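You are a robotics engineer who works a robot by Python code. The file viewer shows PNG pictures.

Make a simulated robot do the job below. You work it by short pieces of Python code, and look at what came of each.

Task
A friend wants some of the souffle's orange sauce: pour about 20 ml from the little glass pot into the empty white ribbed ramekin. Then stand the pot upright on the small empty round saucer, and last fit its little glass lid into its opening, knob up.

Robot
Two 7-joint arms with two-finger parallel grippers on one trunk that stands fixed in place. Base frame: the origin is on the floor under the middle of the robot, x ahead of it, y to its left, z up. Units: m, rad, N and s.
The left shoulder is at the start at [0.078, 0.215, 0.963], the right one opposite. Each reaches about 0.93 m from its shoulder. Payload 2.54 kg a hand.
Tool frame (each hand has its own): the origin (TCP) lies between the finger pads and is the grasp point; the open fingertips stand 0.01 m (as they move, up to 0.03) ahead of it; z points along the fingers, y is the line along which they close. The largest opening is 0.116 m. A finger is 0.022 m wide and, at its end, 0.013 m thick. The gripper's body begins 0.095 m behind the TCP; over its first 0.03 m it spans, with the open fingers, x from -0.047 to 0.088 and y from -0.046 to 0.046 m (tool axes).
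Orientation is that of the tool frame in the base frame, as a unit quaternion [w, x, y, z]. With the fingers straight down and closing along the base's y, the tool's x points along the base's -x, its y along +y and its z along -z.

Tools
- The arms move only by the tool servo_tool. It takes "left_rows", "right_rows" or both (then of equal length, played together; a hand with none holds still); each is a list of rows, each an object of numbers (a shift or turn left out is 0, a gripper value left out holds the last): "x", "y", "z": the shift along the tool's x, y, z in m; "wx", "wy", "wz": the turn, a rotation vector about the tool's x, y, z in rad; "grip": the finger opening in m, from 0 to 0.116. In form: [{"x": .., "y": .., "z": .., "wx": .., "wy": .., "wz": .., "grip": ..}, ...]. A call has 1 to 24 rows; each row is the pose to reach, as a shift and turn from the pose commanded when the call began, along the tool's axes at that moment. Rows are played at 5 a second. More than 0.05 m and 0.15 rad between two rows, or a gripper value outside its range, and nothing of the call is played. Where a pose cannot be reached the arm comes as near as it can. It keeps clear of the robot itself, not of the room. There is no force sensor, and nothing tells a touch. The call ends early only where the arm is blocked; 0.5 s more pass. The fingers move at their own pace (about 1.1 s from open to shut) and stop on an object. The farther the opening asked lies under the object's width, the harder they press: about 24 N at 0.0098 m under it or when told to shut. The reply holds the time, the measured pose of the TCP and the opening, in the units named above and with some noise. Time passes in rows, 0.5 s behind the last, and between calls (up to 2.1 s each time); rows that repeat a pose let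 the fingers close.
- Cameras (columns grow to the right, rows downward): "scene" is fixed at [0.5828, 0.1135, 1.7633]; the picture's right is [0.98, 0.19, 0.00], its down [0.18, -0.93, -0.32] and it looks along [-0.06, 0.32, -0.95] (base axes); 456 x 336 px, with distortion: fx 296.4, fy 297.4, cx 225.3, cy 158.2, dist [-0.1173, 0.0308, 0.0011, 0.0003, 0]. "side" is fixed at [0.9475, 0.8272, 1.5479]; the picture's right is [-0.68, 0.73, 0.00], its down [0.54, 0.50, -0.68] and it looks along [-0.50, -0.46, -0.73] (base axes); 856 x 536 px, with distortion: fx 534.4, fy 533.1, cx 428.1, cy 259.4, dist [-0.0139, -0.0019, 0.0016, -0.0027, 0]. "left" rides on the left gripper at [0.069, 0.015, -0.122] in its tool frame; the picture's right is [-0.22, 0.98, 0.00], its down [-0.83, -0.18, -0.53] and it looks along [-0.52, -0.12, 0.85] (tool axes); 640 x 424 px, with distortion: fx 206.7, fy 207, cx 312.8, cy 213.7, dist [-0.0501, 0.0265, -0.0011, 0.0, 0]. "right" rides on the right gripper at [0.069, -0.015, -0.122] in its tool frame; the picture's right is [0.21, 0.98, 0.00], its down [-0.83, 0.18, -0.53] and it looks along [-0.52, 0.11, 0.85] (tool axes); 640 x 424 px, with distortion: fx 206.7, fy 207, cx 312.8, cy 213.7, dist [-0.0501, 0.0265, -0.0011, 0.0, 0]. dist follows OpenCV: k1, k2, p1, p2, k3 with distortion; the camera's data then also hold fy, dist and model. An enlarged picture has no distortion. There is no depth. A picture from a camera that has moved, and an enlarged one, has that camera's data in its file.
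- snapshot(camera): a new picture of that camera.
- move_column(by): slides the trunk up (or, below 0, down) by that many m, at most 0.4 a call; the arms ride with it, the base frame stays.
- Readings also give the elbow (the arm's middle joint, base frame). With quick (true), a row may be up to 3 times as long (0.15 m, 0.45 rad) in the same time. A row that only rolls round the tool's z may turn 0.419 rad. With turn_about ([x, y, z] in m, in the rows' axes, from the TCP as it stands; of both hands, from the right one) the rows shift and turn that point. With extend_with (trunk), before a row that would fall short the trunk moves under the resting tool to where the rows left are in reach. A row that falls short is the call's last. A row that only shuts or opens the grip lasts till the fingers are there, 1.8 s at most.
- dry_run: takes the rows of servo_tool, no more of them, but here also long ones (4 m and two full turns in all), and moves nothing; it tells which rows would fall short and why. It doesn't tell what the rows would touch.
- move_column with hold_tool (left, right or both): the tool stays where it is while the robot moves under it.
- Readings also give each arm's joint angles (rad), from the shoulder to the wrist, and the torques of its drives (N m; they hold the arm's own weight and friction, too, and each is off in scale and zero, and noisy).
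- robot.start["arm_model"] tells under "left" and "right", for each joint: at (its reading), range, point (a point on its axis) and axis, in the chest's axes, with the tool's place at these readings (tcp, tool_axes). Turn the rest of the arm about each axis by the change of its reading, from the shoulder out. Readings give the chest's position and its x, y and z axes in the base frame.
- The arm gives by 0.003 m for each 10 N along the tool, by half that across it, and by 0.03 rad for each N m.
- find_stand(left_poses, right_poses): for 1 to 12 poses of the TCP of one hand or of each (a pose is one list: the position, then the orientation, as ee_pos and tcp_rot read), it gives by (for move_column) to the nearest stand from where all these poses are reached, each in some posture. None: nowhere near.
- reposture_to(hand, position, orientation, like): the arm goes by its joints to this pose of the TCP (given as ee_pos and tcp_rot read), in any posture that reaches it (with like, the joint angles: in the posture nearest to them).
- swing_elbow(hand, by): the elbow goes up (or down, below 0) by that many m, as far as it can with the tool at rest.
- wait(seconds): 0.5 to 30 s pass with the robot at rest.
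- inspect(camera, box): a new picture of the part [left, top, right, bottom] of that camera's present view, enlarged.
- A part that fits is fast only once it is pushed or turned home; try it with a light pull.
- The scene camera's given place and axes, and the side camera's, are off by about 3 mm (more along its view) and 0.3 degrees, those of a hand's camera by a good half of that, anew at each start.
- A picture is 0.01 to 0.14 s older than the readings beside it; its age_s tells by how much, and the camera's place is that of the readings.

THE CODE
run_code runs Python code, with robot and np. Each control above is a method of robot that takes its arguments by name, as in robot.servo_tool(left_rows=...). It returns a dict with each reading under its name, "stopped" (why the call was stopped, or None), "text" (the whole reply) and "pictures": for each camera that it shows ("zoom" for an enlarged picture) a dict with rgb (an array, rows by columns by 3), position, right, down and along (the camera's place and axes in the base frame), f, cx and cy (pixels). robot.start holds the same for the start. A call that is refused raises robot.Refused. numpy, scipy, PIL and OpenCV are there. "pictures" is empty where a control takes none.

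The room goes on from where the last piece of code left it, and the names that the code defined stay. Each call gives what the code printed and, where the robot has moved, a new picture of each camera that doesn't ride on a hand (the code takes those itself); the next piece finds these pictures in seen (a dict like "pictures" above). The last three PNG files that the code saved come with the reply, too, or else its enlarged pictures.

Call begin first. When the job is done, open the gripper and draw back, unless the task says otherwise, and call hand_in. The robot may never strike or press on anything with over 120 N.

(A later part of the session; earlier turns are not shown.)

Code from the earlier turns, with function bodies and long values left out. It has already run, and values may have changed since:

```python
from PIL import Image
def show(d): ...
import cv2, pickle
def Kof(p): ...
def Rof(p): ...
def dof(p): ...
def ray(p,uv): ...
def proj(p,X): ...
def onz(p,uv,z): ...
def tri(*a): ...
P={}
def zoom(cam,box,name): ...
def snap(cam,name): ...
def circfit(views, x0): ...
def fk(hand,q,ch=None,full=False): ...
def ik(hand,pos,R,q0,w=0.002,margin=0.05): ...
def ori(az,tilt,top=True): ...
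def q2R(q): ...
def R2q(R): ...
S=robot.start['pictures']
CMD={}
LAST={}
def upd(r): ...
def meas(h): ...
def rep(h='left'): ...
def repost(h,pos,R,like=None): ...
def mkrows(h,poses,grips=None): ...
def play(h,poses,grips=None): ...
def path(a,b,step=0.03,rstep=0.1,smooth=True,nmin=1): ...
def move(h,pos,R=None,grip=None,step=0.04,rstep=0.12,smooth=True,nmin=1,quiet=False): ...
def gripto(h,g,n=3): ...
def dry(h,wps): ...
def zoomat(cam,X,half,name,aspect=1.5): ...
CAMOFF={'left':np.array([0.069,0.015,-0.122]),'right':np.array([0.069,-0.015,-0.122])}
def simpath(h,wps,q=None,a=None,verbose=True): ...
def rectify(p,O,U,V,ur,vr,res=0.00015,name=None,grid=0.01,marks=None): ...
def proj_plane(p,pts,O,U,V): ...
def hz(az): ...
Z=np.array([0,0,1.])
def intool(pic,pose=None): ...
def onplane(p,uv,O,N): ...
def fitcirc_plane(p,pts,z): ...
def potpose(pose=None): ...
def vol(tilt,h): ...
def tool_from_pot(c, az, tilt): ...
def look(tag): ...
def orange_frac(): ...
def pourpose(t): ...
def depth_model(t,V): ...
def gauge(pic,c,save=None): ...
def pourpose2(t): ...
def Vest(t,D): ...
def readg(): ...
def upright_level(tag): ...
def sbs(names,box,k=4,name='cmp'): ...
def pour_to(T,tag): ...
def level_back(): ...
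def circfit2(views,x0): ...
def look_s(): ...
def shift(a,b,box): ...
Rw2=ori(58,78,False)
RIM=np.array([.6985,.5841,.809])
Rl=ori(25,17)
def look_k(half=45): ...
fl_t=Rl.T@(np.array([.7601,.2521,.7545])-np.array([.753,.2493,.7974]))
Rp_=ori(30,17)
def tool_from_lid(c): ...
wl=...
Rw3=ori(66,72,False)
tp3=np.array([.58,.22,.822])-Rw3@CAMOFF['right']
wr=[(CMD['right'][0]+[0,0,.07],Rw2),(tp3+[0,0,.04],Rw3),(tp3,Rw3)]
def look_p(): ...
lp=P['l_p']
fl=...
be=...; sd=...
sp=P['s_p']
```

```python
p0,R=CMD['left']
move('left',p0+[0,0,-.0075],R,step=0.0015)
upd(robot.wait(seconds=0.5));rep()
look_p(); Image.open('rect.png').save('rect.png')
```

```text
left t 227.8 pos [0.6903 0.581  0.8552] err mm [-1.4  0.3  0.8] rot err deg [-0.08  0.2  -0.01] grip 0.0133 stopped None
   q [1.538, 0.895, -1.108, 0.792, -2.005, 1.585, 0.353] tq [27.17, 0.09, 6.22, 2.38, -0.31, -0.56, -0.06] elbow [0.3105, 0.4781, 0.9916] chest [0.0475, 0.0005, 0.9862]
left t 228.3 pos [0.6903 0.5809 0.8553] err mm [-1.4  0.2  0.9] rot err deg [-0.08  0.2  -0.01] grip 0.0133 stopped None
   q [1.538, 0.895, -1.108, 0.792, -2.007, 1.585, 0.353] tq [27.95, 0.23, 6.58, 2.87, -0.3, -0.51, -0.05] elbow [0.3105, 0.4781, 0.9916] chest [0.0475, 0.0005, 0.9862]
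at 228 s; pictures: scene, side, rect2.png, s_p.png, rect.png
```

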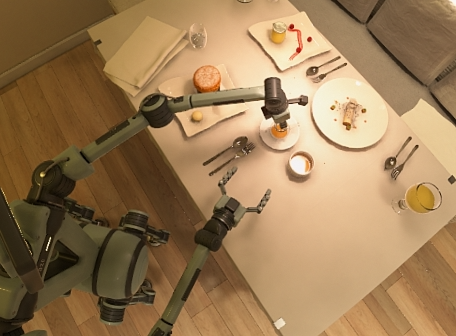

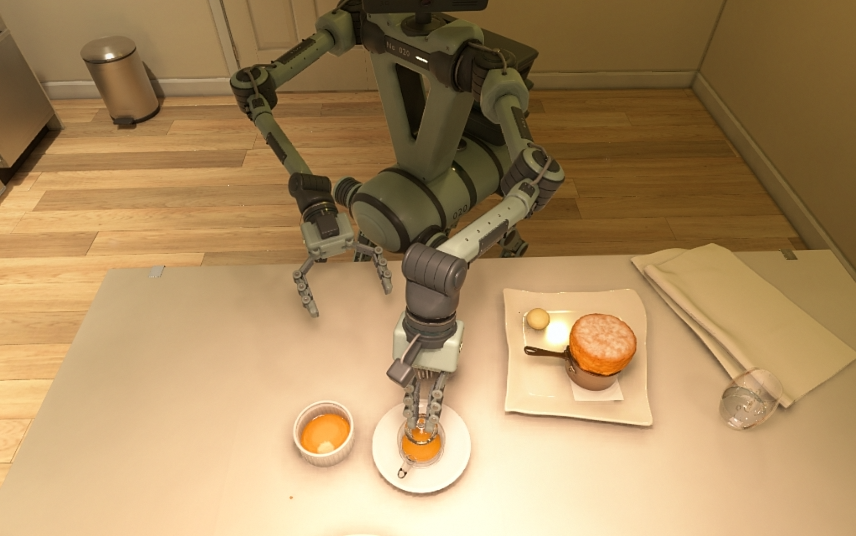

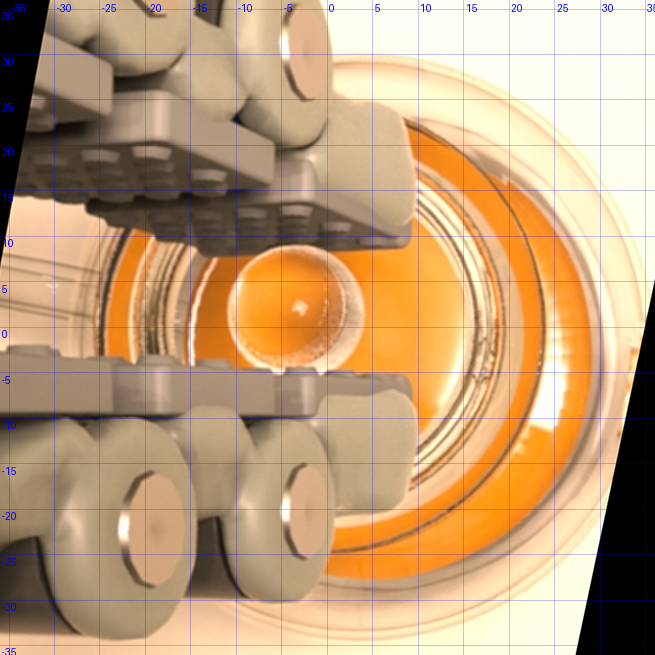

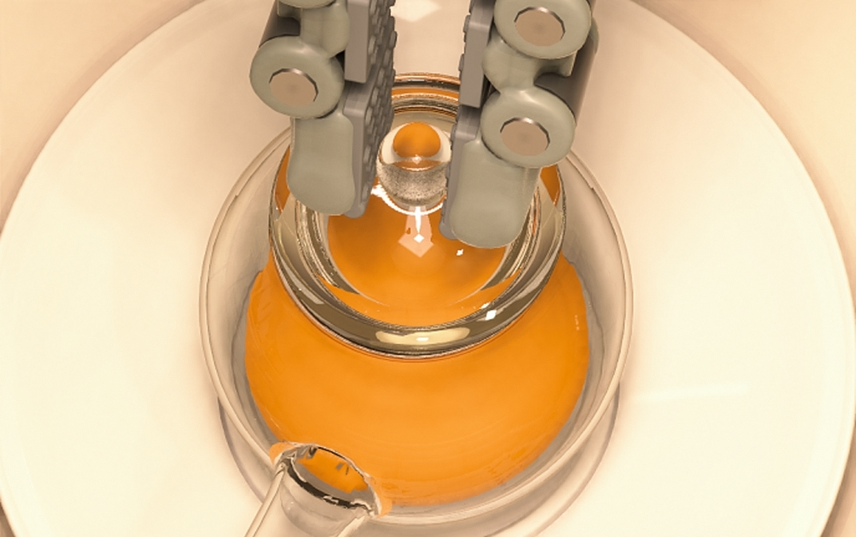

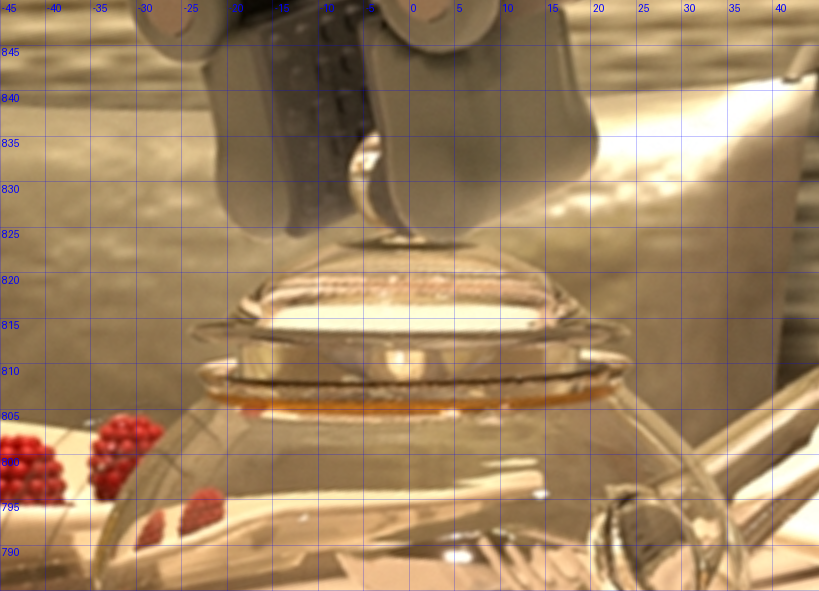

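```python
p1,R=CMD['left']
def tq(n=2):
    a=[]
    for i in range(n):
        upd(robot.wait(seconds=0.5)); a.append(LAST['left_joint torques'])
    return np.mean(a,0)
t0=tq(); print(t0)
for dz in (0.0015,0.0025,0.0035,0.0045,0.0055):
    move('left',p1+[0.0004,0,-dz],R,step=0.001,quiet=True)
    t=tq(); print(dz,LAST['left_ee_pos'],LAST['left_gripper_width'],np.round(t-t0,2))
    if t[0]-t0[0]<-2.5: break
look_p(); Image.open('rect.png').save('rect.png')
```

```text
[27.485  0.05   6.51   2.765 -0.295 -0.545 -0.06 ]
0.0015 [0.6912, 0.5814, 0.8542] 0.0133 [-1.48  0.37 -0.42 -0.33  0.06  0.04 -0.01]
0.0025 [0.6908, 0.5811, 0.8538] 0.0133 [-1.85  0.16 -0.5  -0.25  0.05  0.09 -0.03]
0.0035 [0.6909, 0.5813, 0.8537] 0.0133 [-3.32  0.75 -1.04 -0.37 -0.06  0.03  0.01]
at 235 s; pictures: scene, side, rect2.png, s_p.png, rect.png
```

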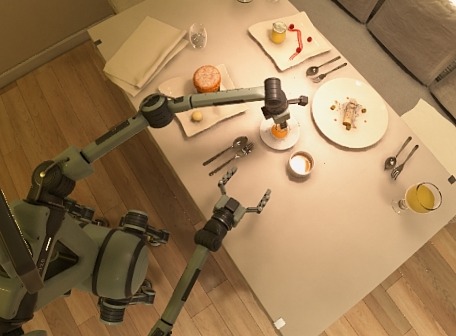

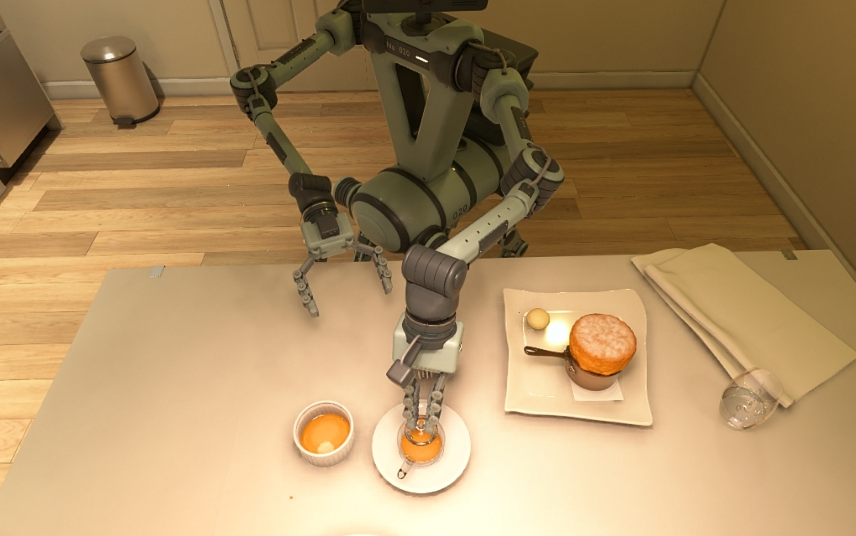

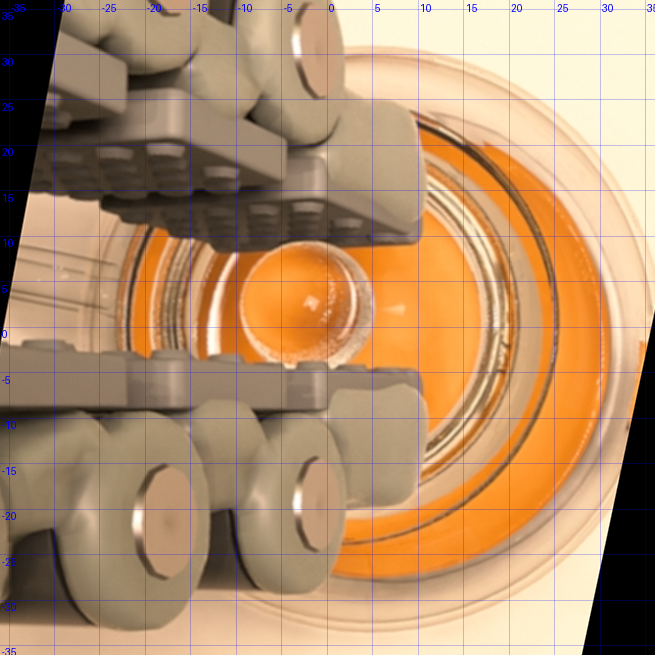

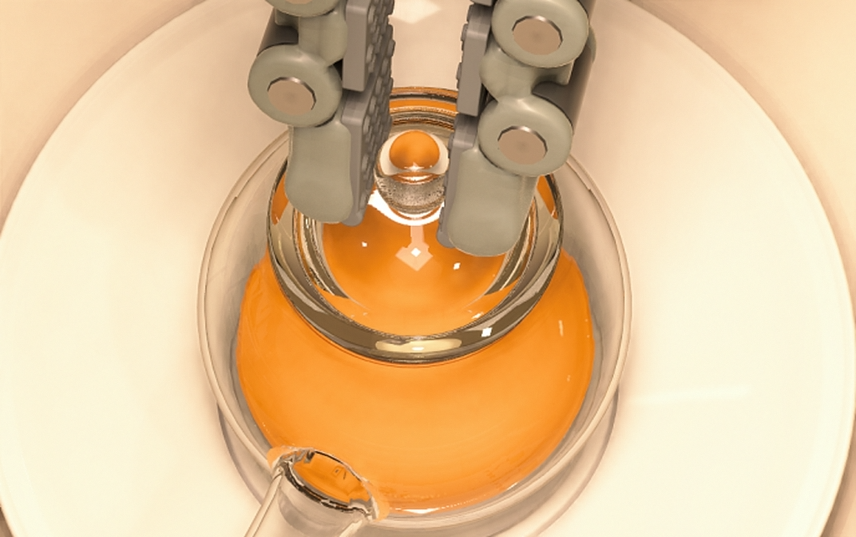

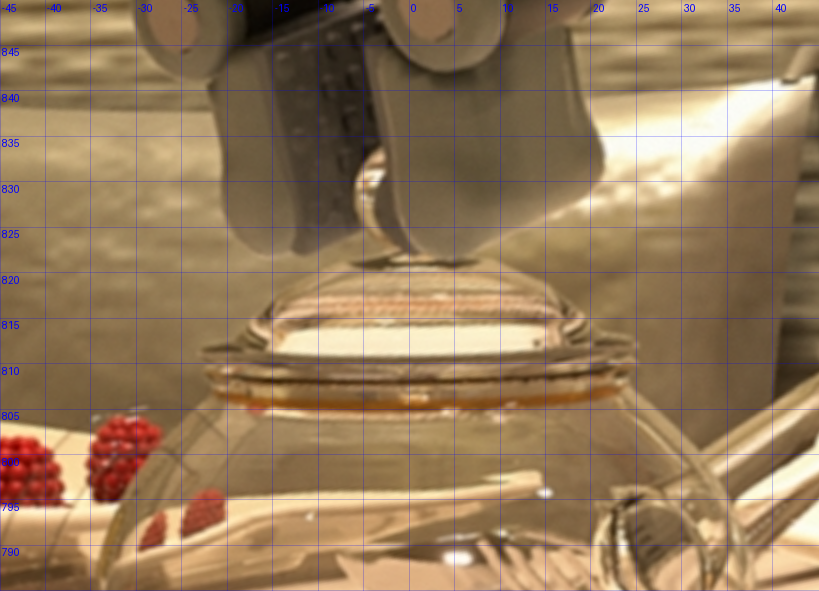

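```python
p,R=CMD['left']
play('left',[(p+[0,0,.001],R),(p+[0,0,.0018],R)]+[(p+[0,0,.0022],R)]*6,[0.006,0.010,0.014,0.018,0.022,0.026,0.030,0.030]);rep()
move('left',p+[-.004,-.002,.02],R,step=0.005,quiet=True)
move('left',p+[-.02,-.012,.06],R,step=0.015,grip=0.08)
upd(robot.wait(seconds=1.5))
look_p(); Image.open('rect.png').save('rect.png')
```

```text
left t 237.0 pos [0.6906 0.5813 0.8541] err mm [-1.5  0.6  1. ] rot err deg [ 0.07 -0.01  0.13] grip 0.0296 stopped None
   q [1.534, 0.897, -1.11, 0.796, -2.007, 1.581, 0.354] tq [27.39, 0.13, 6.59, 2.89, -0.27, -0.5, -0.08] elbow [0.3114, 0.4766, 0.9895] chest [0.0475, 0.0005, 0.9862]
left t 240.0 pos [0.6717 0.5685 0.9107] err mm [-0.4 -0.2 -0.2] rot err deg [ 0.07 -0.01  0.13] grip 0.0802 stopped None
   q [1.618, 0.93, -1.1, 0.892, -2.009, 1.705, 0.394] tq [25.63, 0.04, 6.96, 2.51, -0.29, -0.4, -0.03] elbow [0.3032, 0.4875, 1.0098] chest [0.0475, 0.0005, 0.9862]
at 241 s; pictures: scene, side, rect2.png, s_p.png, rect.png
```

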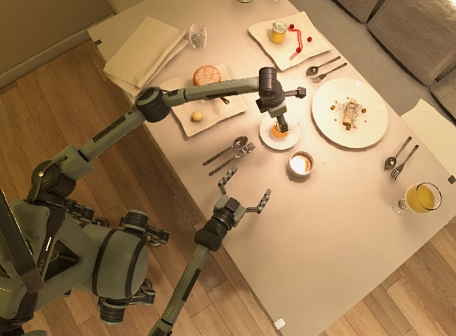

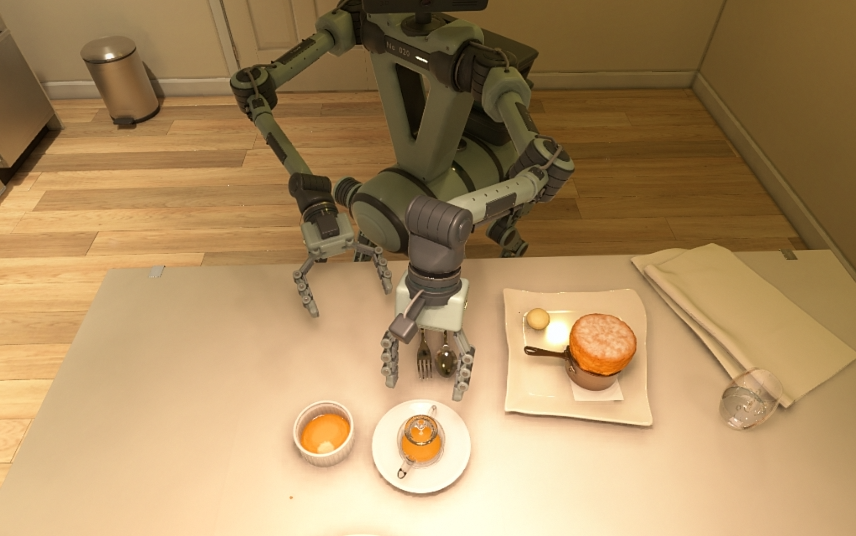

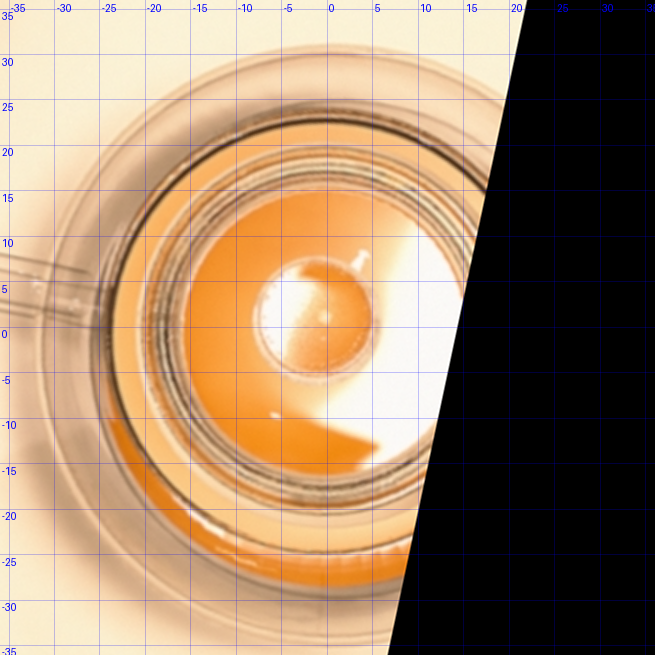

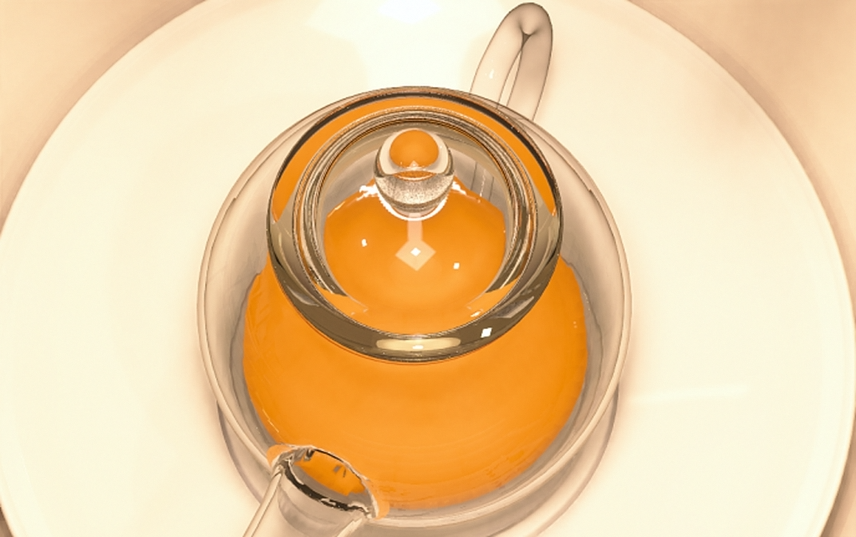

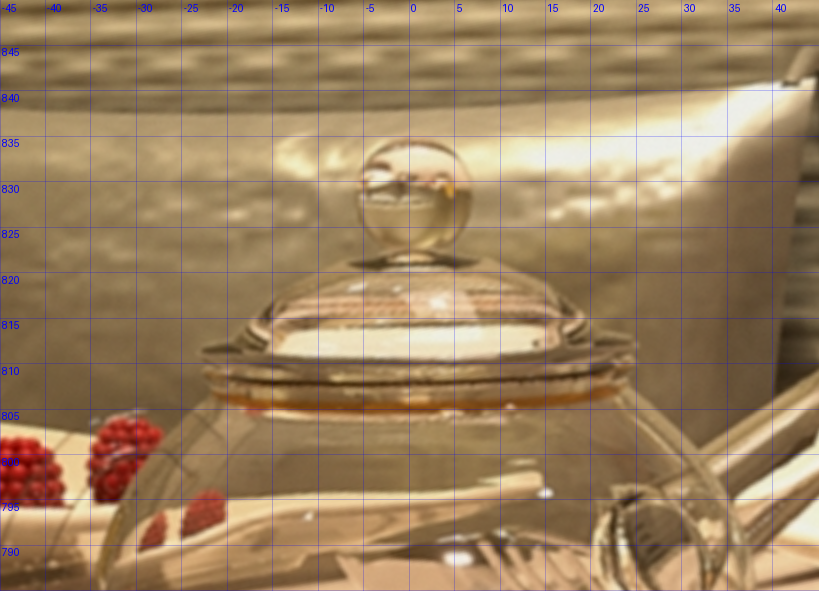

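```python
move('right',CMD['right'][0]+[-.03,-.05,.08],quiet=True)
move('right',[.48,.08,1.03],ori(45,60,False))
move('left',[.60,.52,.98],ori(25,40),grip=0.116,quiet=True)
move('left',[.44,.44,1.08],ori(10,55))
upd(robot.wait(seconds=3))
sd=snap('side','s_end'); sc=snap('scene','c_end')
d1=np.abs(sd['rgb'].astype(int)-S['side']['rgb'].astype(int)).sum(2).clip(0,255).astype(np.uint8)
d2=np.abs(sc['rgb'].astype(int)-S['scene']['rgb'].astype(int)).sum(2).clip(0,255).astype(np.uint8)
Image.fromarray(np.hstack([d1,cv2.resize(d2,(727,536))])).save('diff.png')
zoom('side',[280,385,485,505],'s_fin')
zoom('scene',[150,50,330,190],'c_fin')
```

```text
right t 245.3 pos [0.4795 0.0808 1.03  ] err mm [-0.5  0.8  0. ] rot err deg [ 0.15 -0.29  0.12] grip 0.1159 stopped None
   q [1.847, 0.595, -1.288, 2.234, -1.988, 1.141, -2.094] tq [13.06, -0.32, 8.19, -3.44, -1.12, -0.86, -0.01] elbow [0.3684, -0.3962, 1.0736] chest [0.0475, 0.0005, 0.9862]
left t 249.1 pos [0.4394 0.4391 1.0797] err mm [-0.6 -0.9 -0.3] rot err deg [ 0.1  -0.03  0.01] grip 0.116 stopped None
   q [1.635, 1.716, -0.77, 2.215, -1.653, 1.513, 0.656] tq [5.61, -1.16, 7.11, -3.93, -0.8, -1.06, -0.09] elbow [0.0376, 0.5636, 0.9972] chest [0.0485, 0.0007, 0.9847]
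at 252 s; pictures: scene, side, diff.png, s_fin.png, c_fin.png
```

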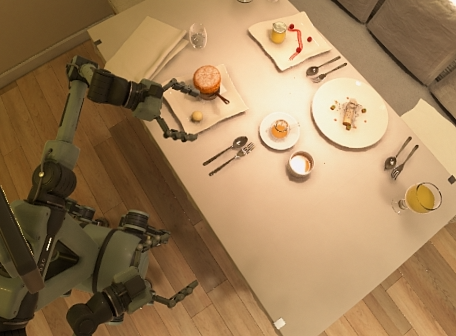

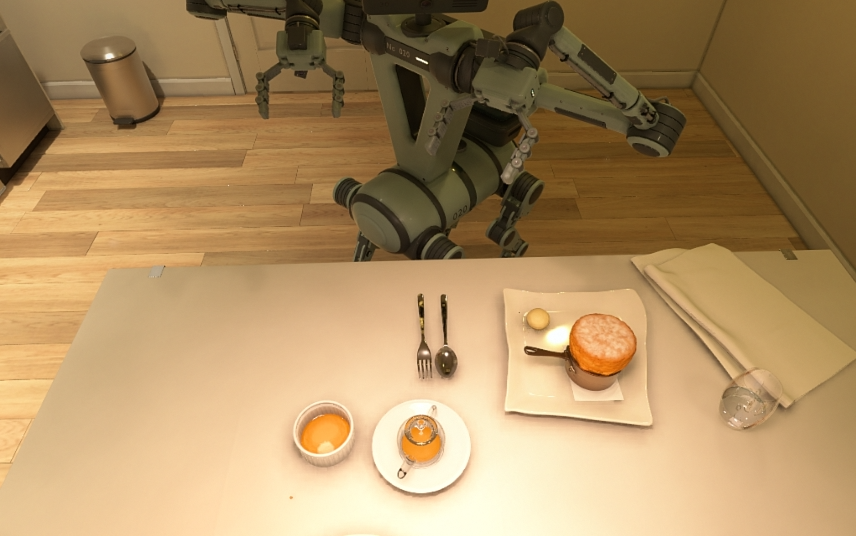

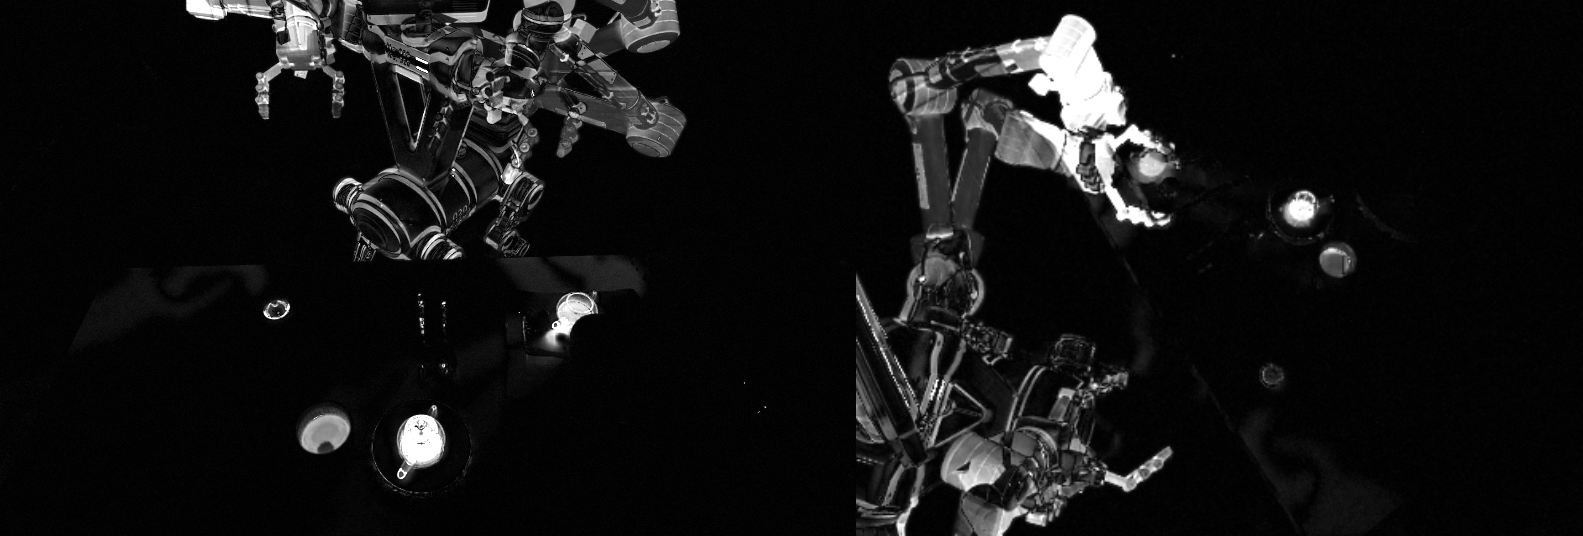

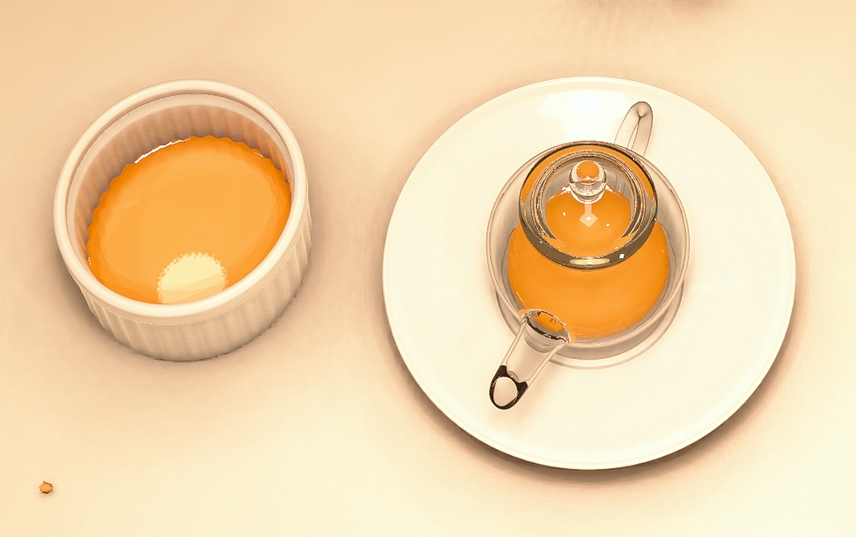

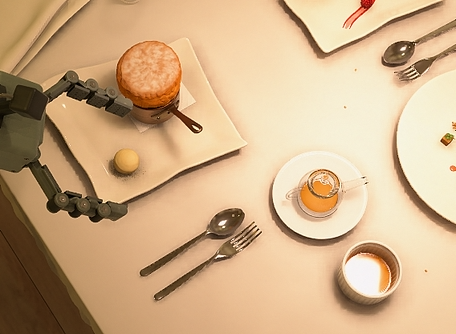

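Request:
hand_in()

```text
Handed in.
```

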